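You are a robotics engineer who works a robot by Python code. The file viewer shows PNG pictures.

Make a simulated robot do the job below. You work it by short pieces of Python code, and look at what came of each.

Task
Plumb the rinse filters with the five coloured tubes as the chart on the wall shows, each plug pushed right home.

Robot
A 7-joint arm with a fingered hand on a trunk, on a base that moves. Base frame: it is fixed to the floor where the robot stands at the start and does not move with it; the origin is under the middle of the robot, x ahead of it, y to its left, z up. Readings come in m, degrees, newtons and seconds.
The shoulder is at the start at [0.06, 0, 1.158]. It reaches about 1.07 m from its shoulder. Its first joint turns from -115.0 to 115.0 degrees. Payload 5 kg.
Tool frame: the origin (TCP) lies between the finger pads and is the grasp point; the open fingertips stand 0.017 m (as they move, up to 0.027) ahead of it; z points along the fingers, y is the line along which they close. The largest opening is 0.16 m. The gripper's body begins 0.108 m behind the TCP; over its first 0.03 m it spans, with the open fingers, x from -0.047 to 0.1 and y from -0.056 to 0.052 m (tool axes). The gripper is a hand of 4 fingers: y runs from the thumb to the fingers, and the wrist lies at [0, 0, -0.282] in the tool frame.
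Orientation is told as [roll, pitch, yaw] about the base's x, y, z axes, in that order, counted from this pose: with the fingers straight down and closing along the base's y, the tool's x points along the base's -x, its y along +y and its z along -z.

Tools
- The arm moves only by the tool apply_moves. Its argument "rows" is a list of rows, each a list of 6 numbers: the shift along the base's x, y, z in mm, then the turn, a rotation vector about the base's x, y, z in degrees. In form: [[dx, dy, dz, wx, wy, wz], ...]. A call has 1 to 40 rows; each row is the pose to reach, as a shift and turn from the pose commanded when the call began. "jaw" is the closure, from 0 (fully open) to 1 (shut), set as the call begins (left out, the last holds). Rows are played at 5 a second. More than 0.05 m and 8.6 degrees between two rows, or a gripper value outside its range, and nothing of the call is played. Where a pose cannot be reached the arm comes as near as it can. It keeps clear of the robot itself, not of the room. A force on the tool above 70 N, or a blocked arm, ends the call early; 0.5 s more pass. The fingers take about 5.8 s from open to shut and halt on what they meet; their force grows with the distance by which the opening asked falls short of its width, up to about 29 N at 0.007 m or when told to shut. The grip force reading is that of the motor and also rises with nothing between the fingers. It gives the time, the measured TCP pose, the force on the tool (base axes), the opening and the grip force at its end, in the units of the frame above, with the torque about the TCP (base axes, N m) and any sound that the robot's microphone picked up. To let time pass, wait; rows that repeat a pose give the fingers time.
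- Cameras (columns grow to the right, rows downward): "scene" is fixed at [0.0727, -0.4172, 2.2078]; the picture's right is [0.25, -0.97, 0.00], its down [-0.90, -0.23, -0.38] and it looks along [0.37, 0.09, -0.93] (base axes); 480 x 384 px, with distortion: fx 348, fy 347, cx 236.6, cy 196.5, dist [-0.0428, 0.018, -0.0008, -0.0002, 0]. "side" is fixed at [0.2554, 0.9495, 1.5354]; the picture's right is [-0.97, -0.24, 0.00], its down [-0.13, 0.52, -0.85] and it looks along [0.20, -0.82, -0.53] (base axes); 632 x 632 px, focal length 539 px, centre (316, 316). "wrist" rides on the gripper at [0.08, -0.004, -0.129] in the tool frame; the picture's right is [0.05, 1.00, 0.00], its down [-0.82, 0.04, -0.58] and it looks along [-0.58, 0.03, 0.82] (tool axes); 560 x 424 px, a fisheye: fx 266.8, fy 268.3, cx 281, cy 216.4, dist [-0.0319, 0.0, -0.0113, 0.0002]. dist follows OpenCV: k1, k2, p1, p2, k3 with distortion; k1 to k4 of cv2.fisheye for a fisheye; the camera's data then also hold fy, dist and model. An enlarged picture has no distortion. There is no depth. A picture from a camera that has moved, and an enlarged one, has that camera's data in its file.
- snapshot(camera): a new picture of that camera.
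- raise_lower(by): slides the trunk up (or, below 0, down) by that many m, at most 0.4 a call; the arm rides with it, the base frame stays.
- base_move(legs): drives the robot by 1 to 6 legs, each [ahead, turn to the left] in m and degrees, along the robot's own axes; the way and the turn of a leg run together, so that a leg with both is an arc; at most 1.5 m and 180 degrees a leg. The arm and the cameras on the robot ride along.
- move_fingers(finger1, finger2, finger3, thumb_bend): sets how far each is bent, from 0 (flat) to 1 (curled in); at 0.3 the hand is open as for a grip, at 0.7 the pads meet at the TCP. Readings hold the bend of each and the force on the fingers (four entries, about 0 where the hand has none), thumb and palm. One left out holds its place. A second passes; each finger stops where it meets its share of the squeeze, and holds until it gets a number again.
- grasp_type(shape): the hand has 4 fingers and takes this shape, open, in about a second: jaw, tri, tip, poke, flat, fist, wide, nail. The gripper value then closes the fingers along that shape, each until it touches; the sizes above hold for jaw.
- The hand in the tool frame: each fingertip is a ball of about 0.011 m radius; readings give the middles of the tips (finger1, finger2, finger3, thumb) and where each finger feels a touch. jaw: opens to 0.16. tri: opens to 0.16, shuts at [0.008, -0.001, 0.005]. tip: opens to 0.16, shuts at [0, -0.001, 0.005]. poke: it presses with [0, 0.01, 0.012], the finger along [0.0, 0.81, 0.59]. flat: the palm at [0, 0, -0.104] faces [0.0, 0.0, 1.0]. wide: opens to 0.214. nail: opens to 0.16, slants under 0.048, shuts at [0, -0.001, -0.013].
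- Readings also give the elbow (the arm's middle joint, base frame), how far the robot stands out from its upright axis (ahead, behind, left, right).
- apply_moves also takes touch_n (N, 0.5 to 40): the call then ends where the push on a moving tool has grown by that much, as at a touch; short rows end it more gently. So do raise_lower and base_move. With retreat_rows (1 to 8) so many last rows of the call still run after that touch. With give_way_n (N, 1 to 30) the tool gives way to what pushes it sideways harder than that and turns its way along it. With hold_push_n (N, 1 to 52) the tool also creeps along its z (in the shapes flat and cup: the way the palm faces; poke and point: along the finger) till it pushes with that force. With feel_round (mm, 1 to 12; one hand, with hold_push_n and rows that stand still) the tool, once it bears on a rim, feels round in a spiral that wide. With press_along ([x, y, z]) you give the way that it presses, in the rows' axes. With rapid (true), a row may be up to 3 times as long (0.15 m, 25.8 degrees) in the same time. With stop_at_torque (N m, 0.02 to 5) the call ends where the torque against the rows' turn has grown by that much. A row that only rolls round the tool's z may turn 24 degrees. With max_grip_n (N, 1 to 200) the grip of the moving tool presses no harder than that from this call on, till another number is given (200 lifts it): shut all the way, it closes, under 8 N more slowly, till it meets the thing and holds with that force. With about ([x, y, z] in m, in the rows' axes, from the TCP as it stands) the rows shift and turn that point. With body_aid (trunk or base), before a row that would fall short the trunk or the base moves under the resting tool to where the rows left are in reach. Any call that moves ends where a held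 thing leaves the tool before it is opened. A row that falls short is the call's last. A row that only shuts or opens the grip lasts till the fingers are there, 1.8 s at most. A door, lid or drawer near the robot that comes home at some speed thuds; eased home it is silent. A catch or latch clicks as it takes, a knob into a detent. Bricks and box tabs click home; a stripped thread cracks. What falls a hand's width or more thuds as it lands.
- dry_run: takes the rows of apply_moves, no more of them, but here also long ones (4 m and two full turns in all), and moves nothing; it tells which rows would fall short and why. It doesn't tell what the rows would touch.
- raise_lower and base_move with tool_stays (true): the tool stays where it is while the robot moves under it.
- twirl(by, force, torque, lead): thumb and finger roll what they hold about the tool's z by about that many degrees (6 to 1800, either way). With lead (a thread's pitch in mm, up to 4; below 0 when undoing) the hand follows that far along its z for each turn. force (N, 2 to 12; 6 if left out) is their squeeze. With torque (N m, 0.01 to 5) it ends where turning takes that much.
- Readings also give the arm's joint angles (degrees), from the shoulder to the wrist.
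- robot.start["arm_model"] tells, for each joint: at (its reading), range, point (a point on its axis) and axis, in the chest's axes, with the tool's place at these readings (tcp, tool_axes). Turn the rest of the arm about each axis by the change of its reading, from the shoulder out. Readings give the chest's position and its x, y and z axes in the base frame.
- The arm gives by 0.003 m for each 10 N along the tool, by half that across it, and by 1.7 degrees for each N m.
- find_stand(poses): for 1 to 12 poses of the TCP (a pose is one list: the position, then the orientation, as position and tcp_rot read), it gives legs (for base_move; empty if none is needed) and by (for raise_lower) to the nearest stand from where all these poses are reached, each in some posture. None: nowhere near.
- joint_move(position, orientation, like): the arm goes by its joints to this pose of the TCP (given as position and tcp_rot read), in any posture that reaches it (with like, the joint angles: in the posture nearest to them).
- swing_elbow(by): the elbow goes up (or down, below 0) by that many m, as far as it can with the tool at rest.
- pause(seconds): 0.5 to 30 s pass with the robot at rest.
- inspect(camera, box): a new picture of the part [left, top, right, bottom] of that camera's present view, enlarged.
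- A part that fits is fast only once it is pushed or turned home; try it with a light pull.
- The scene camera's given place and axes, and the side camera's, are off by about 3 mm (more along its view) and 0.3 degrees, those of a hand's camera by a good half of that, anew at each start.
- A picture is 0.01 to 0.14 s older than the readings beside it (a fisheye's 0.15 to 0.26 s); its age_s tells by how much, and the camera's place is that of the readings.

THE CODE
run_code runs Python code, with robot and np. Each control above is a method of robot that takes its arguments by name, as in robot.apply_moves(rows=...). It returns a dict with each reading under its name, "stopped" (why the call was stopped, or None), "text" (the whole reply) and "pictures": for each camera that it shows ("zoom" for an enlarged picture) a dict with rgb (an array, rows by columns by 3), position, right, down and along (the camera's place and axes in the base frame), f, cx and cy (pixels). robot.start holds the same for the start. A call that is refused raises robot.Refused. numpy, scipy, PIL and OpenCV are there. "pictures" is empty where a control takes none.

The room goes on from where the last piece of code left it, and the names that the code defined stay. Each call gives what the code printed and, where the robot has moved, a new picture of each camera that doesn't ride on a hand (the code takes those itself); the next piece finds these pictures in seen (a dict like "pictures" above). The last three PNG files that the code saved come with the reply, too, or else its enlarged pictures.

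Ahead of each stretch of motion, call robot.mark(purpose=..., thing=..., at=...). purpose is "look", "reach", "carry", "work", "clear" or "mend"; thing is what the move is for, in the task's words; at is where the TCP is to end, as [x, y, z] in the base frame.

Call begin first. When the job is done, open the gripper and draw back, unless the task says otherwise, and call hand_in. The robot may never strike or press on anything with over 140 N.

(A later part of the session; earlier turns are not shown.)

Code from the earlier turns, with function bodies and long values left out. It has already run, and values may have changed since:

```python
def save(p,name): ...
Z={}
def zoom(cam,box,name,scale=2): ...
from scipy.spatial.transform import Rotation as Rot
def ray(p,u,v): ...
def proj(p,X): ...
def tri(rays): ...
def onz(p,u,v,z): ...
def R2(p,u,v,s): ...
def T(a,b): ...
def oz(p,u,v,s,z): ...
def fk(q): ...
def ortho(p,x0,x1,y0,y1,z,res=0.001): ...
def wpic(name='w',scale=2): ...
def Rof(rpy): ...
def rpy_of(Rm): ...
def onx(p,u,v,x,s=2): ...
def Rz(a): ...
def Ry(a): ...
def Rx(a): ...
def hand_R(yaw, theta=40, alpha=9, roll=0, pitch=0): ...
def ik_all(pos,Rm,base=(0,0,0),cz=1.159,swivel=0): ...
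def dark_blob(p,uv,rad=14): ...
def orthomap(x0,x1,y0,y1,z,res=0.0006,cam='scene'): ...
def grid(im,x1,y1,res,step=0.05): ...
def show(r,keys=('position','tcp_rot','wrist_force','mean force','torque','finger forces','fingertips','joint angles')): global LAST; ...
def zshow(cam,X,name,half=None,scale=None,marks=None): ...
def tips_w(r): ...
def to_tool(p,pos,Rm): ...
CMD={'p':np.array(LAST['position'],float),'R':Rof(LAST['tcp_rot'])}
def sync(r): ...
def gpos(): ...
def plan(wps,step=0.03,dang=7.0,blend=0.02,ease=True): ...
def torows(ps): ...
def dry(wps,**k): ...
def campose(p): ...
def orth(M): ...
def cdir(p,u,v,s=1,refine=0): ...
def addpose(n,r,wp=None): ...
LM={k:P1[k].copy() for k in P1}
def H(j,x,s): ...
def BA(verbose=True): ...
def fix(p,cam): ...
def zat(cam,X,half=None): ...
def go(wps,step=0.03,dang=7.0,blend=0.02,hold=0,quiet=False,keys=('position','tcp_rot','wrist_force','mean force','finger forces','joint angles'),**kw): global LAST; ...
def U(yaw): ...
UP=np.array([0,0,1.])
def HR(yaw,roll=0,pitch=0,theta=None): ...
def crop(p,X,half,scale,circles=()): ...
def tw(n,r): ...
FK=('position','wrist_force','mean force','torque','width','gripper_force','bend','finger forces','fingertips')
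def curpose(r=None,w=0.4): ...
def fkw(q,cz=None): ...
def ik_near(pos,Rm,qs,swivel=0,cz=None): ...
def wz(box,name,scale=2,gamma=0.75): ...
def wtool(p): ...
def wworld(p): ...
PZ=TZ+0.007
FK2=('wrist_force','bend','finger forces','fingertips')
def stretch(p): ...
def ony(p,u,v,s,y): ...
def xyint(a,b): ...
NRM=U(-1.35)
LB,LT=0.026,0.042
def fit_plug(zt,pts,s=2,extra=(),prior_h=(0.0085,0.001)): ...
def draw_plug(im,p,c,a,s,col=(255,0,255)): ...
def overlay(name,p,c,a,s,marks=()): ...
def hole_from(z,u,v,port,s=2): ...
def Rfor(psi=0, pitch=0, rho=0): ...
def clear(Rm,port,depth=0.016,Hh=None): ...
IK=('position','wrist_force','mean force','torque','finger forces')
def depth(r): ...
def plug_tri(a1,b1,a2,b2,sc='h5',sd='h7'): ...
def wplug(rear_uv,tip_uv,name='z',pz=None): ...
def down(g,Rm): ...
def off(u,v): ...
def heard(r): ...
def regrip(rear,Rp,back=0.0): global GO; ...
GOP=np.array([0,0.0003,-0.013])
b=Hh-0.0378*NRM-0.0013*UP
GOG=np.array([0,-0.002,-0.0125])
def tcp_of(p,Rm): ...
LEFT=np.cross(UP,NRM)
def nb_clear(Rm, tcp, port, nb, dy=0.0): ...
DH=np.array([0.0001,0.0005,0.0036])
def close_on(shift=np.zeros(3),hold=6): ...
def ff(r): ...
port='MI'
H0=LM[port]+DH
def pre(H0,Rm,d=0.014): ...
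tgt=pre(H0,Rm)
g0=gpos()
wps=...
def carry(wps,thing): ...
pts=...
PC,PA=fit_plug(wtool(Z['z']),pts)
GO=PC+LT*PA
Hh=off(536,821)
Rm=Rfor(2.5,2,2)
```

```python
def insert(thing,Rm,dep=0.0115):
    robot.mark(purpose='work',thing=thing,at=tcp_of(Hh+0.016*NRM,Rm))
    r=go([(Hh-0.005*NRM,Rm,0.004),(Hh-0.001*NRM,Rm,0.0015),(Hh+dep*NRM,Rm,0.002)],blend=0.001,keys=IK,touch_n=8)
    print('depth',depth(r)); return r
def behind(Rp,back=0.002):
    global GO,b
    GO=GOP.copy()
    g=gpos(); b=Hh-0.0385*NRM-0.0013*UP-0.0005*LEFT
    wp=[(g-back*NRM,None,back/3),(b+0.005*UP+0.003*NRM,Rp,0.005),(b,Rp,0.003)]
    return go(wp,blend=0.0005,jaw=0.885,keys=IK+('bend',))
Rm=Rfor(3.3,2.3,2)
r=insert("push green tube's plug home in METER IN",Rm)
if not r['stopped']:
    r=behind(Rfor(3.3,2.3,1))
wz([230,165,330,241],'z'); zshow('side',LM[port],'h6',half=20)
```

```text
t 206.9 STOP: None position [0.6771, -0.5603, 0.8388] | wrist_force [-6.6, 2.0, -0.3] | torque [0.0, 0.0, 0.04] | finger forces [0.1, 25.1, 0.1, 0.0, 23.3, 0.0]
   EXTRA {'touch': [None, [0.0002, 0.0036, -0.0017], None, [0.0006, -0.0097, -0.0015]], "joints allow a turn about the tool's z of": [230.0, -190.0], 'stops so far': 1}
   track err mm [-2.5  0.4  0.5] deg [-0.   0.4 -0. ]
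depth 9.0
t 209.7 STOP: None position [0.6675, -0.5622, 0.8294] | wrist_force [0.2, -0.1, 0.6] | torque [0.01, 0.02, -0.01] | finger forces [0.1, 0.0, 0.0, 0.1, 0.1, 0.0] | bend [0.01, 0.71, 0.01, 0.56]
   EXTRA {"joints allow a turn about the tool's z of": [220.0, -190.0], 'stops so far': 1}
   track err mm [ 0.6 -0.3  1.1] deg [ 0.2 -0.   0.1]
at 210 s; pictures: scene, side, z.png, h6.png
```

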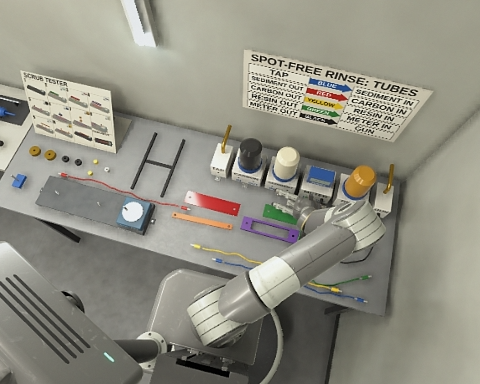

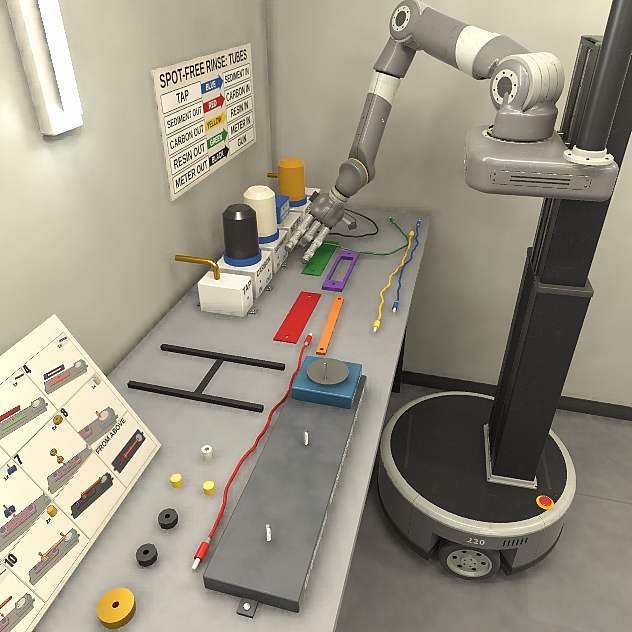

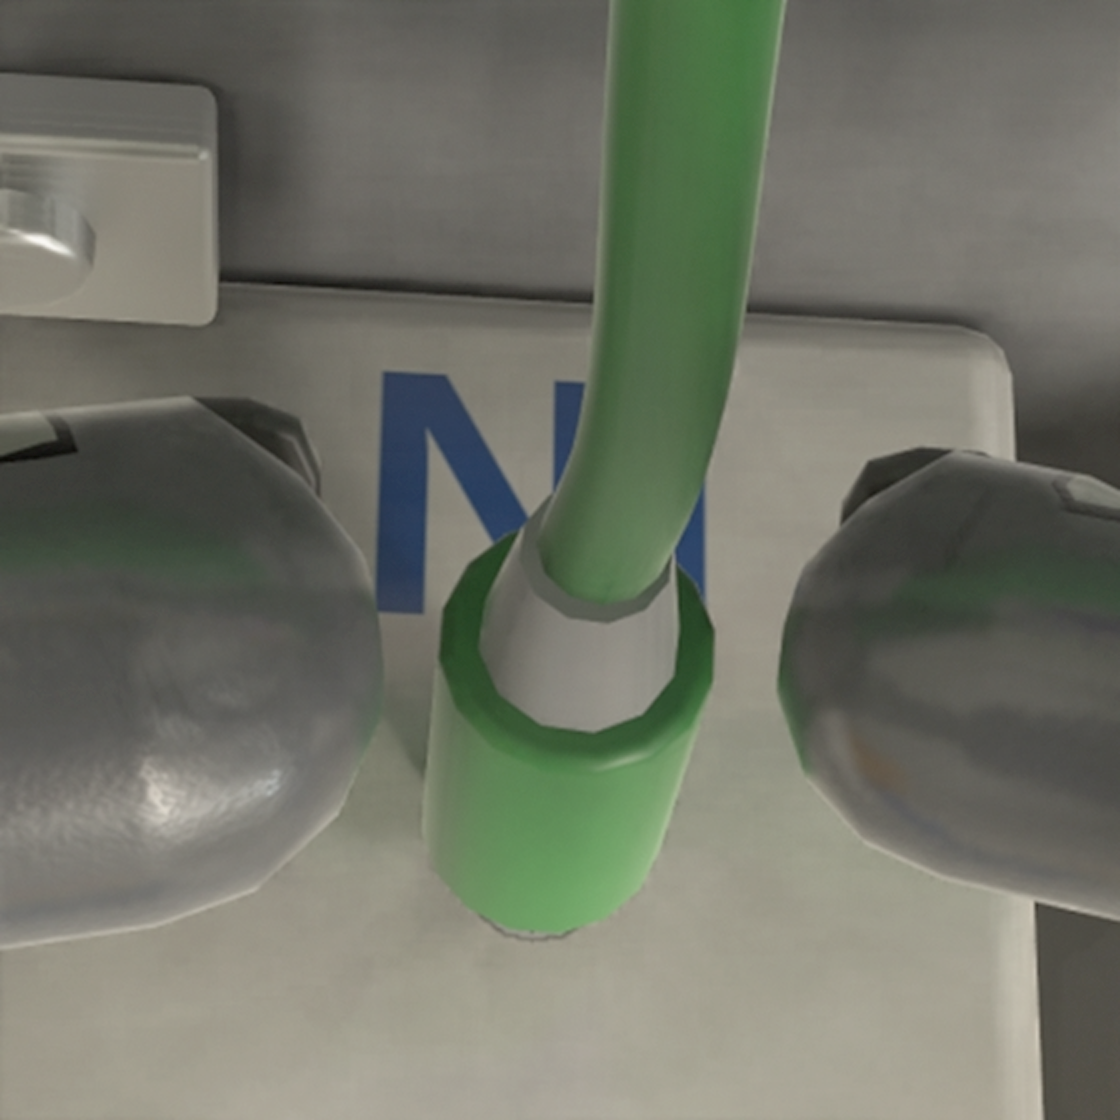

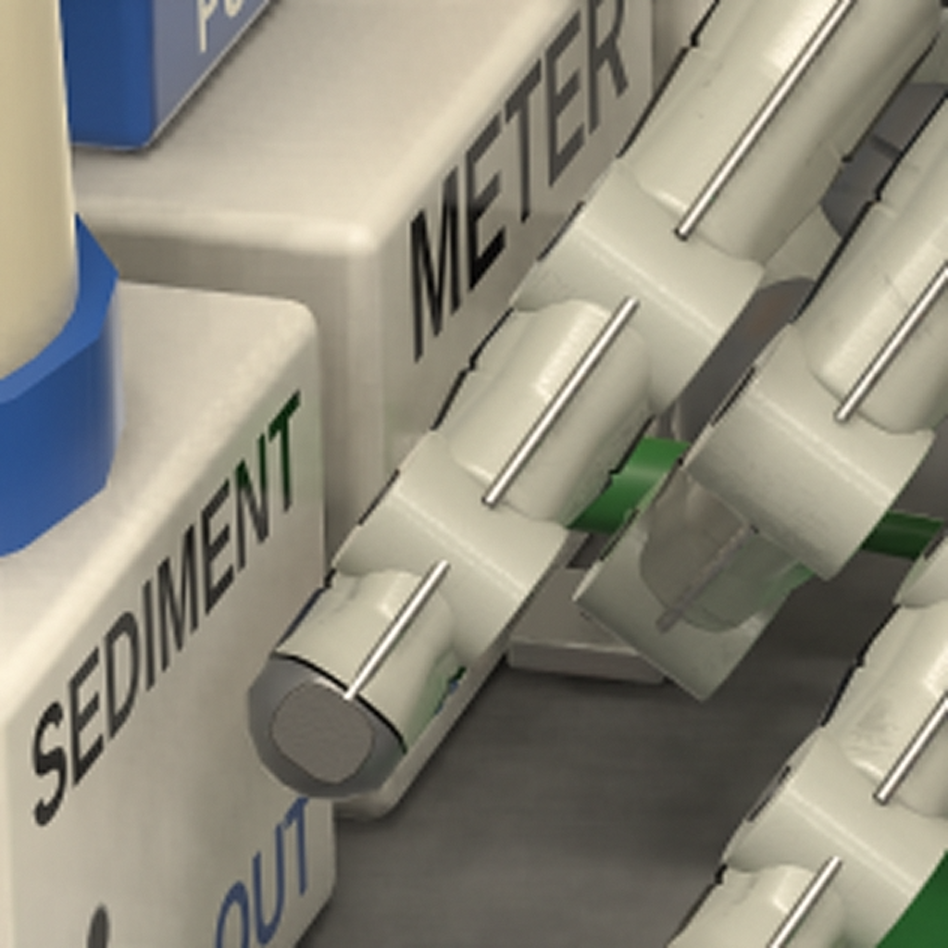

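```python
pts={'rear':[(439,655),(446,603),(472,560),(515,531),(680,568),(705,603),(715,645),(708,690),(578,772),(520,757),(640,760),(455,705)],'front':[(423,835),(435,872),(465,905),(510,928),(555,932),(600,920),(640,888),(660,850)],'pin':[]}
c2,a2=fit_plug(wtool(Z['z']),pts,prior_h=(0,1))
print(c2,a2, 'point 8.8 behind', c2-0.0088*a2)
d=CMD['R']@(c2-0.0085*a2-GOP); print(1000*np.array([d@NRM,d@LEFT,d@UP]))
```

```text
plug rear fwd,left,up mm / yaw,pitch [ 3.3  2.1 -2.3 -2.   4.5] +- [0.6 0.1 0.2 0.2 0.2] rms 0.44
[-0.0013 -0.0009 -0.008 ] [-0.8521 -0.0346  0.5222] point 8.8 behind [ 0.0062 -0.0006 -0.0126]
[-4.437  -1.1013 -3.9206]
at 210 s; pictures: none, as the robot has not moved
```

```python
def press(bb,end=0.0225,stretch=True):
    r=go([(bb,None,0.003)],hold=1,jaw=0.975,keys=IK+('bend','fingertips'))
    if stretch:
        r=robot.move_fingers(finger1=0.0,finger3=0.0); show(r,FK2)
    e=Hh-end*NRM-0.002*UP+((bb-Hh)@LEFT)*LEFT
    r=go([(e,None,0.002)],hold=1,keys=IK+('bend','fingertips')); print('HEARD',heard(r))
    return r
r=press(b-0.004*NRM-0.0023*UP-0.0005*LEFT)
wz([230,165,330,241],'z')
```

```text
t 210.8 STOP: None position [0.6645, -0.5621, 0.8266] | wrist_force [0.4, 2.0, -0.3] | torque [-0.03, 0.03, 0.03] | finger forces [0.0, 7.5, 0.0, 0.0, 7.2, 0.1] | bend [0.07, 0.75, 0.07, 0.87] | fingertips [[0.0304, 0.1182, -0.0095], [0.0004, 0.0088, -0.0136], [-0.0301, 0.1193, -0.0093], [-0.0004, -0.0162, -0.0144]]
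   EXTRA {'touch': [None, [-0.0028, 0.0018, -0.0138], None, [-0.0007, -0.0055, -0.0147]], "joints allow a turn about the tool's z of": [220.0, -190.0], 'stops so far': 1}
   track err mm [1.6 0.2 0.6] deg [ 0.1 -0.   0.1]
t 211.7 STOP: None wrist_force [0.7, 0.4, 0.3] | bend [0.04, 0.75, 0.0, 0.87] | finger forces [0.0, 6.4, 0.0, 0.1, 5.8, 0.1] | fingertips [[0.0296, 0.1209, -0.0116], [-0.0002, 0.0102, -0.0126], [-0.0298, 0.1261, -0.0163], [-0.0004, -0.0162, -0.0144]]
   EXTRA {'touch': [None, [-0.0023, 0.0014, -0.0136], None, [-0.0007, -0.0057, -0.0138]], 'stops so far': 1}
t 214.5 STOP: None position [0.6746, -0.5615, 0.8268] | wrist_force [-17.7, 1.7, -0.4] | torque [-0.04, -0.22, -0.04] | finger forces [0.0, 11.7, 0.0, 0.1, 11.2, 0.1] | bend [0.01, 0.75, 0.0, 0.88] | fingertips [[0.0309, 0.1238, -0.0143], [-0.0001, 0.0115, -0.0132], [-0.0298, 0.1261, -0.0163], [-0.0001, -0.0151, -0.0161]]
   EXTRA {'touch': [None, [-0.0018, 0.0042, -0.0144], None, [-0.0041, -0.0068, -0.0133]], "joints allow a turn about the tool's z of": [220.0, -190.0], 'heard': 'snap', 'stops so far': 1}
   track err mm [-8.3  1.3 -0.8] deg [ 0.2  0.2 -0.4]
HEARD ['heard: snap']
at 215 s; pictures: scene, side, z.png
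```

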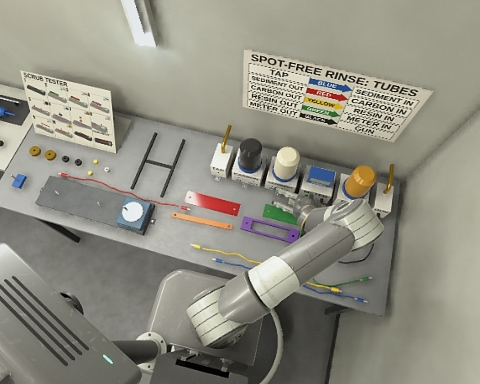

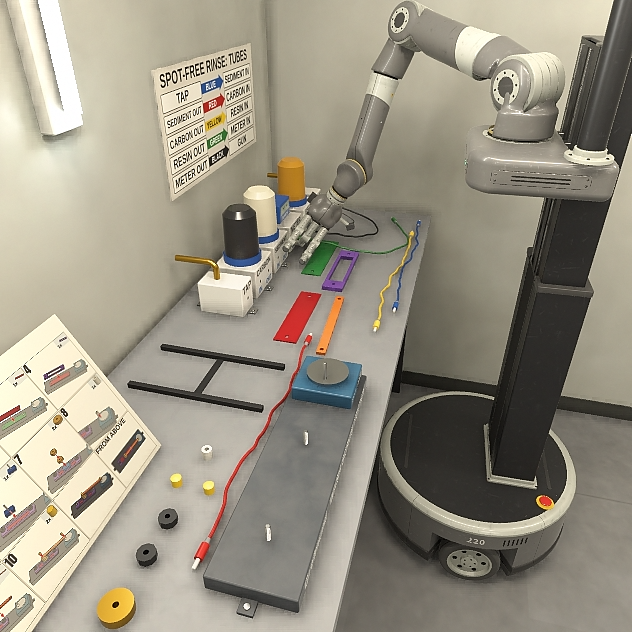

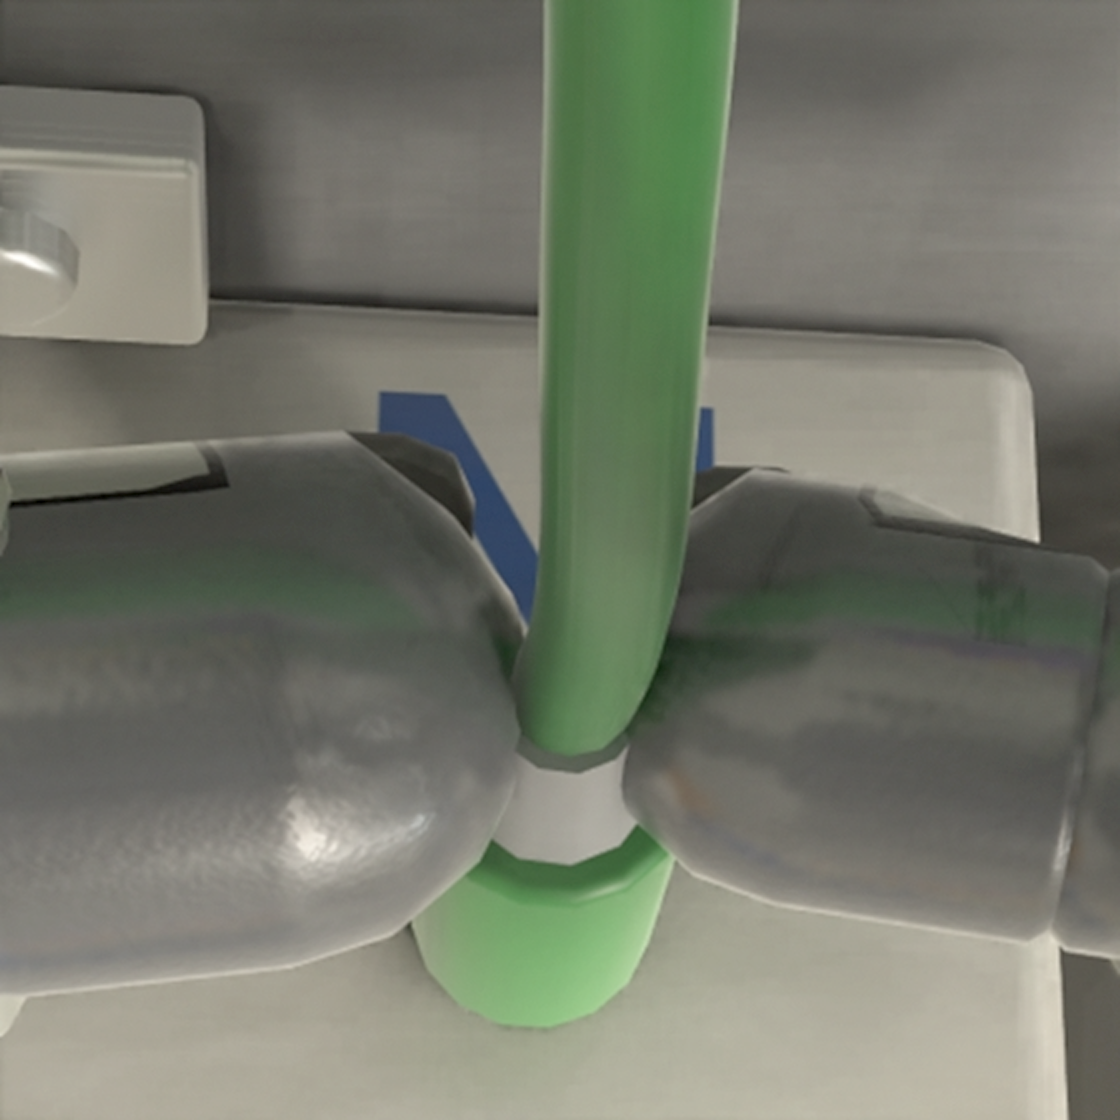

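```python
def pull(d=0.0135):
    r=go([(gpos()-d*NRM,None,0.004)],hold=1,keys=IK); print('HEARD',heard(r)); return r
r=pull()
X=np.array([0.43,-0.87,PZ])
zshow('scene',X,'h5',half=60); zshow('side',X,'h7',half=45)
```

```text
t 216.3 STOP: None position [0.6713, -0.5605, 0.8278] | wrist_force [3.7, 2.3, -0.4] | torque [-0.01, 0.04, 0.01] | finger forces [0.0, 5.9, 0.0, 0.0, 4.3, 0.1]
   EXTRA {'touch': [None, [-0.0021, 0.0036, -0.0119], None, [-0.0012, -0.005, -0.014]], "joints allow a turn about the tool's z of": [220.0, -190.0], 'stops so far': 1}
   track err mm [1.9 2.  0.2] deg [-0. -0. -0.]
HEARD []
at 216 s; pictures: scene, side, h5.png, h7.png
```

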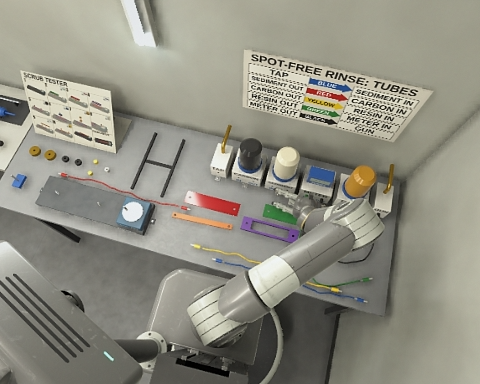

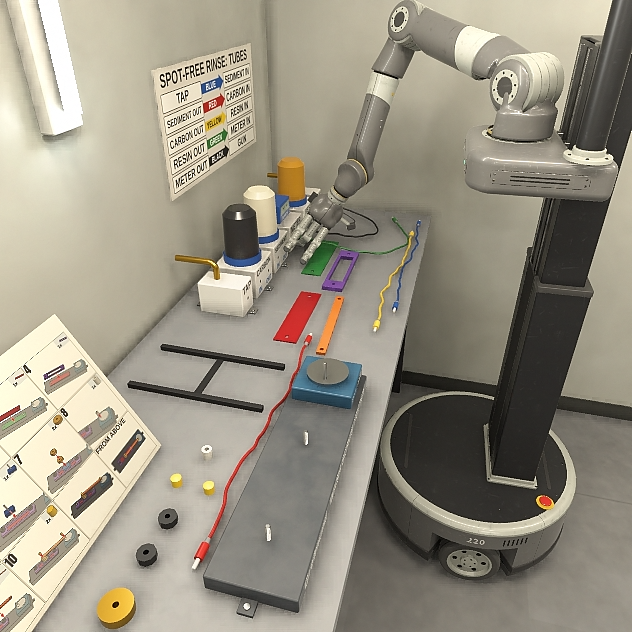

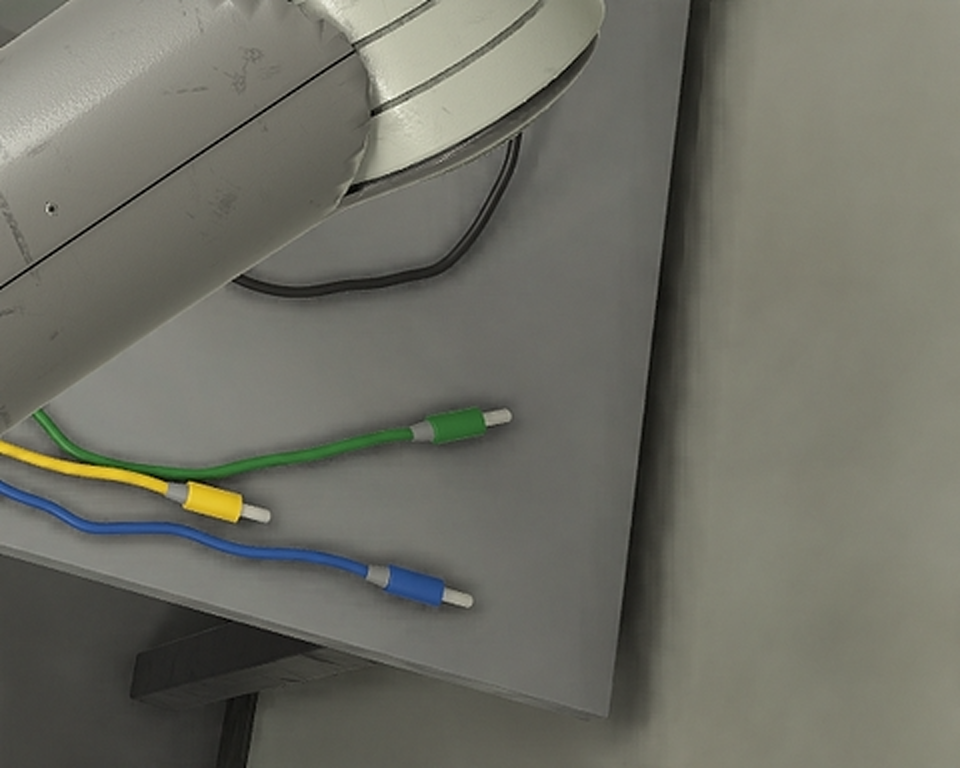

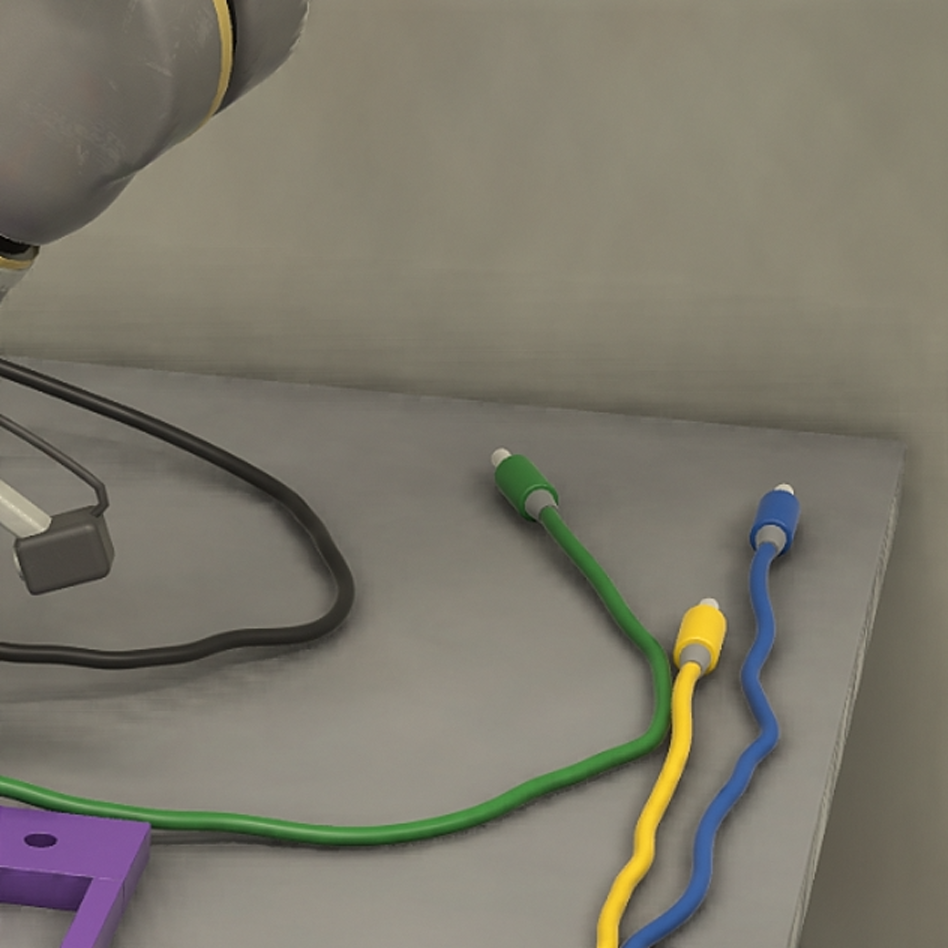

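```python
rear,yaw=plug_tri((511,414),(499,455),(413,434),(546,511))
for uv in [(240,280),(300,292),(440,268),(515,150)]: print(oz(Z['h5'],*uv,2,0.803))
def grasp_pt(rear,yaw,ax=0.006):
    g=rear+ax*U(yaw)-0.003*U(yaw+90); g[2]=0.8165; return g
GO=GOG.copy()
g=grasp_pt(rear,yaw); hov=g+0.03*UP; Rh=HR(yaw+2)
g0=gpos()
wps=[(g0+0.001*UP,None,0.0005),(g0+0.028*UP-0.008*NRM,None,0.014),(np.array([0.60,-0.62,0.915]),HR(-10,0,4),0.04),(np.array([0.49,-0.78,0.90]),HR(-45,0,2),0.04),(hov+0.012*UP,Rh,0.03),(hov,Rh,0.012)]
dry(wps)
```

```text
tip [ 0.422  -0.8874  0.8053] tail [ 0.4001 -0.8403  0.8058] len 0.052 yaw -65.1 rear [ 0.4043 -0.8493  0.8057] [0.0001 0.0005]
[ 0.4565 -0.745   0.803 ]
[ 0.458 -0.776  0.803]
[ 0.4885 -0.8447  0.803 ]
[ 0.5611 -0.8759  0.803 ]
every row is in reach
fingertips at the last pose, as now bent (base frame): [[0.5, -0.769, 0.844], [0.416, -0.85, 0.848], [0.523, -0.81, 0.881], [0.392, -0.863, 0.847]]
at 216 s; pictures: scene, side
```

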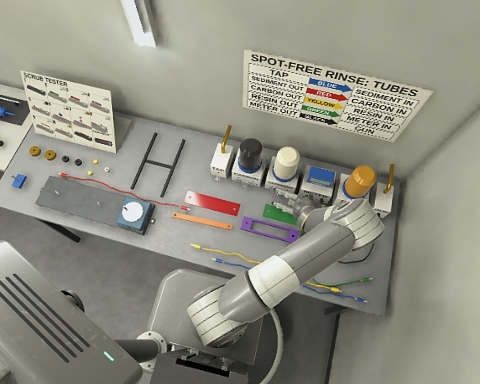

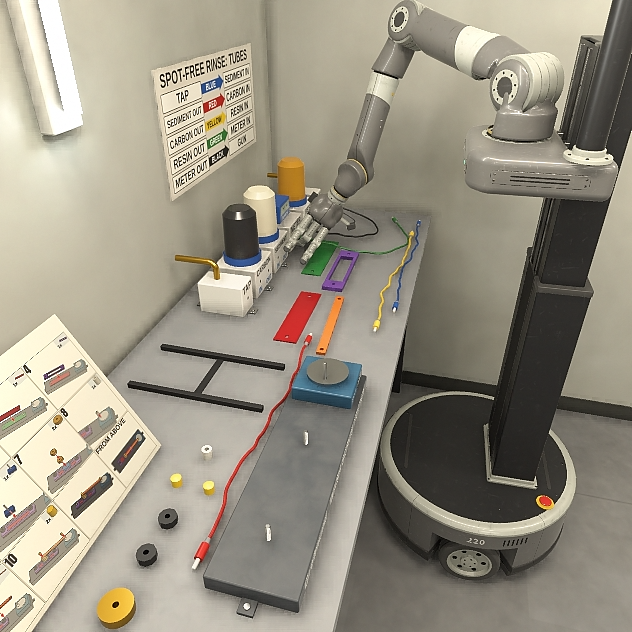

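```python
def leave_and_reach(wps,thing0,thing1,g,Rh,jaw0=0.885,jaw1=0.85):
    robot.mark(purpose='clear',thing=thing0,at=tcp_of(wps[1][0],CMD['R']))
    r=go(wps[:2],jaw=jaw0,blend=0.0005,keys=IK)
    robot.mark(purpose='reach',thing=thing1,at=tcp_of(g,Rh))
    r=go(wps[2:],jaw=jaw1,hold=1,keys=FK+('joint angles','elbow'))
    curpose()
    wz([190,110,370,246],'z')
    return r
r=leave_and_reach(wps,"green tube in METER IN","green tube's right plug",g,Rh)
zshow('side',LM['MI'],'h6',half=22)
```

```text
t 218.4 STOP: None position [0.6612, -0.5622, 0.8552] | wrist_force [0.1, -1.3, 0.3] | torque [0.01, 0.04, -0.01] | finger forces [0.0, 0.1, 0.0, 0.0, 0.0, 0.0]
   EXTRA {"joints allow a turn about the tool's z of": [240.0, -190.0], 'stops so far': 1}
   track err mm [-0.2  0.1 -0.4] deg [ 0.1  0.2 -0.1]
t 221.6 STOP: None position [0.4132, -0.8622, 0.8367] | wrist_force [0.0, -0.5, 0.3] | torque [0.02, 0.0, -0.01] | width 0.0241 | gripper_force 0.1 | bend [0.01, 0.69, 0.01, 0.54] | finger forces [0.0, 0.0, 0.0, 0.0, 0.1, 0.1] | fingertips [[0.0309, 0.1238, -0.0143], [0.0, 0.023, -0.0129], [-0.0303, 0.1247, -0.015], [-0.0004, -0.0249, -0.0148]] | joint angles [78.7, 68.4, 14.3, 112.4, 6.0, -39.6, -91.4] | elbow [0.2052, -0.7233, 1.4428]
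   EXTRA {"joints allow a turn about the tool's z of": [320.0, -210.0], 'stops so far': 1}
   track err mm [ 2.6 -1.5 -0. ] deg [-0.1 -0.2  0.2]
at 222 s; pictures: scene, side, z.png, h6.png
```

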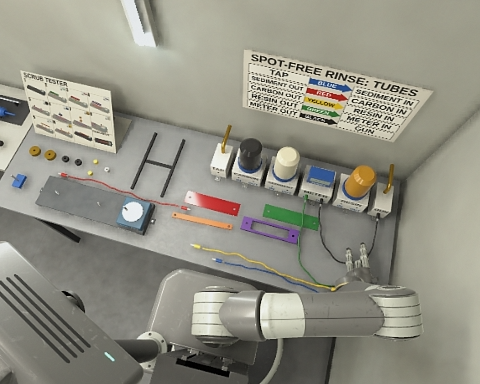

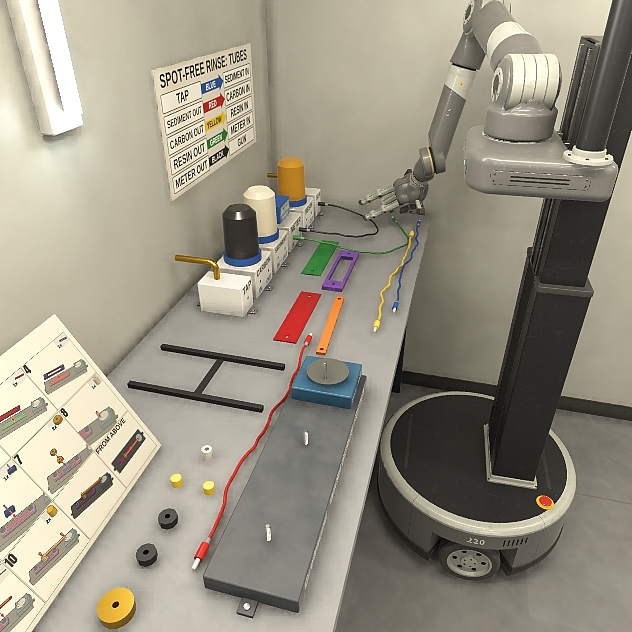

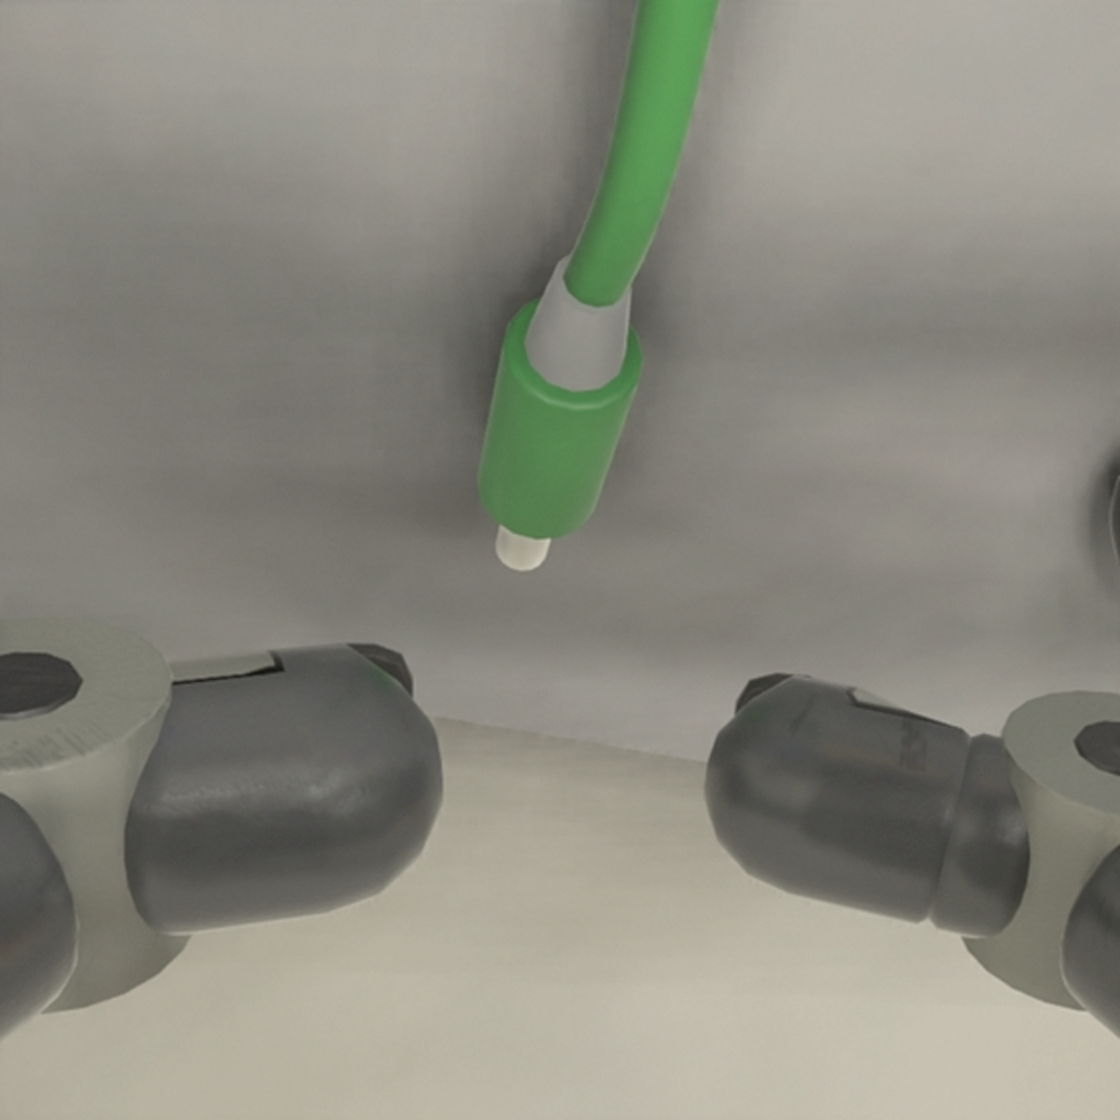

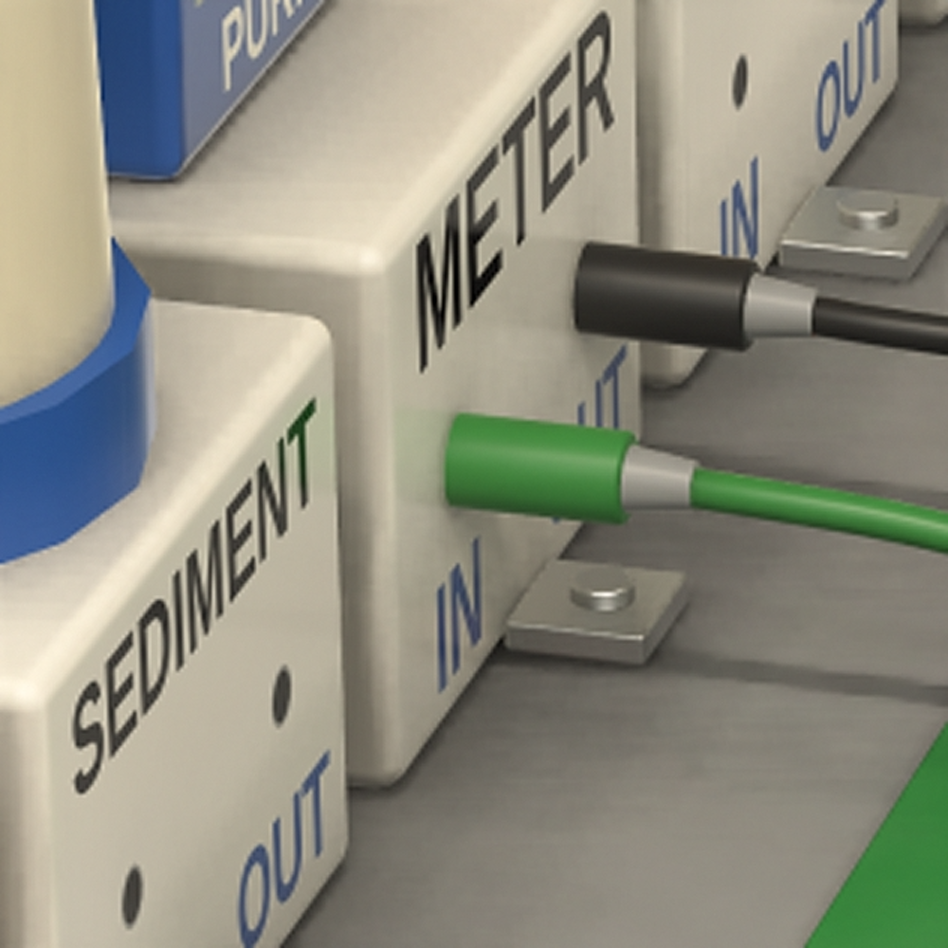

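```python
def refine(rear,yaw,ruv,tuv,ax=0.006):
    r2,y2=wplug(ruv,tuv)
    d=r2-rear; u=U(yaw); l=U(yaw+90)
    print('wrist - tri: along, left mm',1000*(d@u),1000*(d@l))
    rr=rear+0.5*(d@u)*u+0.85*(d@l)*l
    return grasp_pt(rr,yaw,ax),y2
g,y2=refine(rear,yaw,(574,353),(522,546))
print(g, gpos())
if np.linalg.norm((g-gpos())[:2])<0.005:
    r=down(g,Rh)
    if gpos()[2]<0.8185:
        r=close_on(hold=5)
wz([230,165,330,241],'z')
```

```text
wrist rear [ 0.4044 -0.8468  0.806 ] yaw -65.0 len 0.039
wrist - tri: along, left mm -2.237067599626664 1.103108340287062
[ 0.4045 -0.8546  0.8165] [ 0.4051 -0.8566  0.8465]
t 224.6 STOP: stopped in row 12: the force on the tool changed by as much as was asked; the commanded pose now lies on the row's line, as far along as the tool got wrist_force [-1.4, 0.1, 2.0] | finger forces [0.0, 0.0, 0.1, 0.0, 1.7, 0.0]
   EXTRA {'touch': [None, None, None, [0.0076, -0.0258, -0.0032]], "joints allow a turn about the tool's z of": [320.0, -200.0], 'stops so far': 1, 'stopped in row 12': "the force on the tool changed by as much as was asked; the commanded pose now lies on the row's line, as far along as the tool got"}
   track err mm [0. 0. 0.] deg [0. 0. 0.]
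pinch at [ 0.4052 -0.8534  0.8153]
t 226.3 STOP: None position [0.4125, -0.8583, 0.806] | wrist_force [1.6, 0.6, 5.7] | mean force [0.03, 0.16, 3.4] | torque [0.42, -0.38, 0.02] | width 0.0057 | gripper_force 28.5 | bend [0.08, 0.74, 0.14, 0.58] | finger forces [4.6, 21.6, 0.0, 0.1, 21.5, 0.0] | fingertips [[0.0306, 0.1166, -0.0075], [0.0, 0.0121, -0.0109], [-0.0305, 0.1101, -0.0024], [0.0009, -0.0171, -0.0138]]
   EXTRA {'touch': [[0.0353, 0.1161, -0.001], [-0.0003, 0.0048, -0.0033], None, [-0.0016, -0.0096, -0.0034]], "joints allow a turn about the tool's z of": [320.0, -200.0], 'stops so far': 1}
   track err mm [ 0.8 -0.2  1.5] deg [ 0.4 -0.6  0.1]
at 226 s; pictures: scene, side, z.png
```

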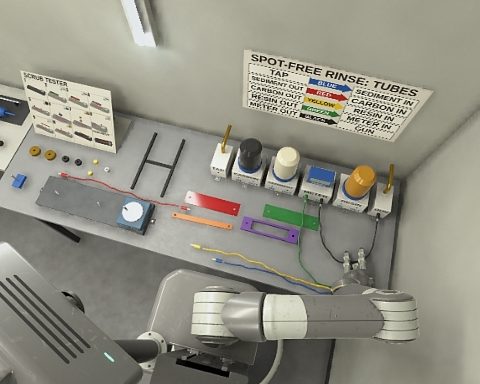

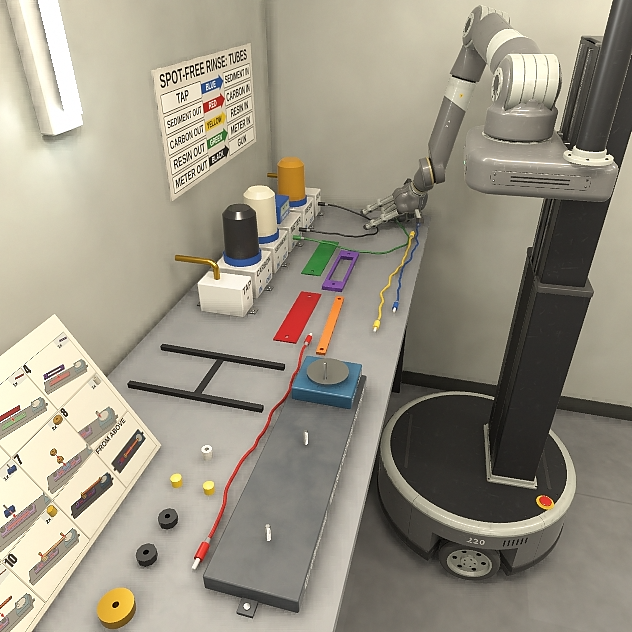

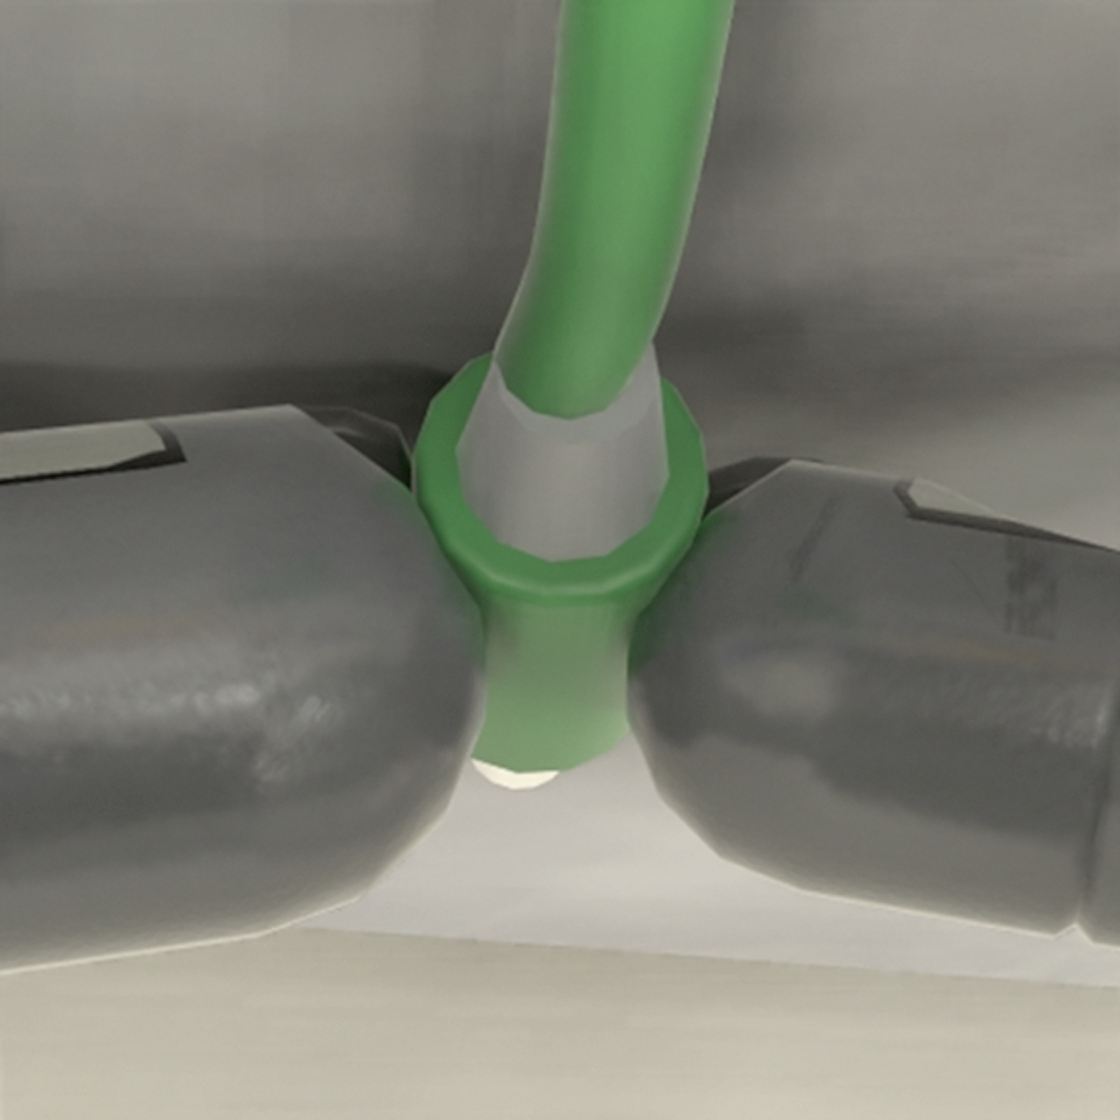

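```python
port='RO'; H0=LM[port]+DH
ANG=(2.5,1.5,11); Rm=Rfor(*ANG)
for nb in ['GUN','MO']: print(nb,nb_clear(Rm,H0+0.012*NRM-Rm@(PC+LT*PA),port,nb,0.004), nb_clear(Rm,H0-0.031*NRM-0.0013*UP-Rm@GOP,port,nb,0.004))
tgt=pre(H0,Rm); g0=gpos()
wps=[(g0+0.015*UP,None,0.008),(np.array([0.425,-0.848,0.875]),HR(-52,0,0),0.03),(np.array([0.53,-0.80,0.895]),HR(-15,3,2),0.035),(tgt-0.035*NRM+0.012*UP,Rm,0.028),(tgt,Rm,0.014)]
dry(wps)
r=carry(wps,"green tube's right plug to RESIN OUT")
```

```text
GUN {} {}
MO {} {}
every row is in reach
fingertips at the last pose, as now bent (base frame): [[0.615, -0.661, 0.851], [0.641, -0.767, 0.851], [0.668, -0.672, 0.879], [0.641, -0.796, 0.848]]
t 227.2 STOP: None wrist_force [0.5, -0.2, 4.3] | bend [0.01, 0.74, 0.0, 0.59] | finger forces [0.1, 24.8, 0.1, 0.0, 23.9, 0.1] | fingertips [[0.0303, 0.1237, -0.0137], [0.0, 0.0121, -0.0109], [-0.0299, 0.1276, -0.017], [0.0009, -0.0171, -0.0138]]
   EXTRA {'touch': [None, [0.0001, 0.0044, -0.0034], None, [-0.0009, -0.0082, -0.003]], 'stops so far': 1}
t 230.8 STOP: None position [0.6492, -0.7774, 0.8397] | wrist_force [-0.6, 0.5, -0.7] | torque [-0.02, 0.0, 0.0] | width 0.1286 | gripper_force 23.8 | bend [0.02, 0.74, 0.0, 0.59] | finger forces [0.0, 23.6, 0.1, 0.0, 23.6, 0.0] | fingertips [[0.0298, 0.1229, -0.0127], [-0.0001, 0.0122, -0.0109], [-0.0299, 0.1276, -0.017], [-0.0002, -0.0174, -0.0127]] | joint angles [87.8, 94.6, 56.2, 78.2, -61.1, 30.4, -131.0]
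   EXTRA {'touch': [None, [-0.0002, 0.0043, -0.0021], None, [-0.001, -0.0082, -0.0024]], "joints allow a turn about the tool's z of": [360.0, -40.0], 'stops so far': 1}
   track err mm [ 0.  -1.3 -0.2] deg [-0.2 -0.1 -0. ]
at 231 s; pictures: scene, side, z.png, w.png
```

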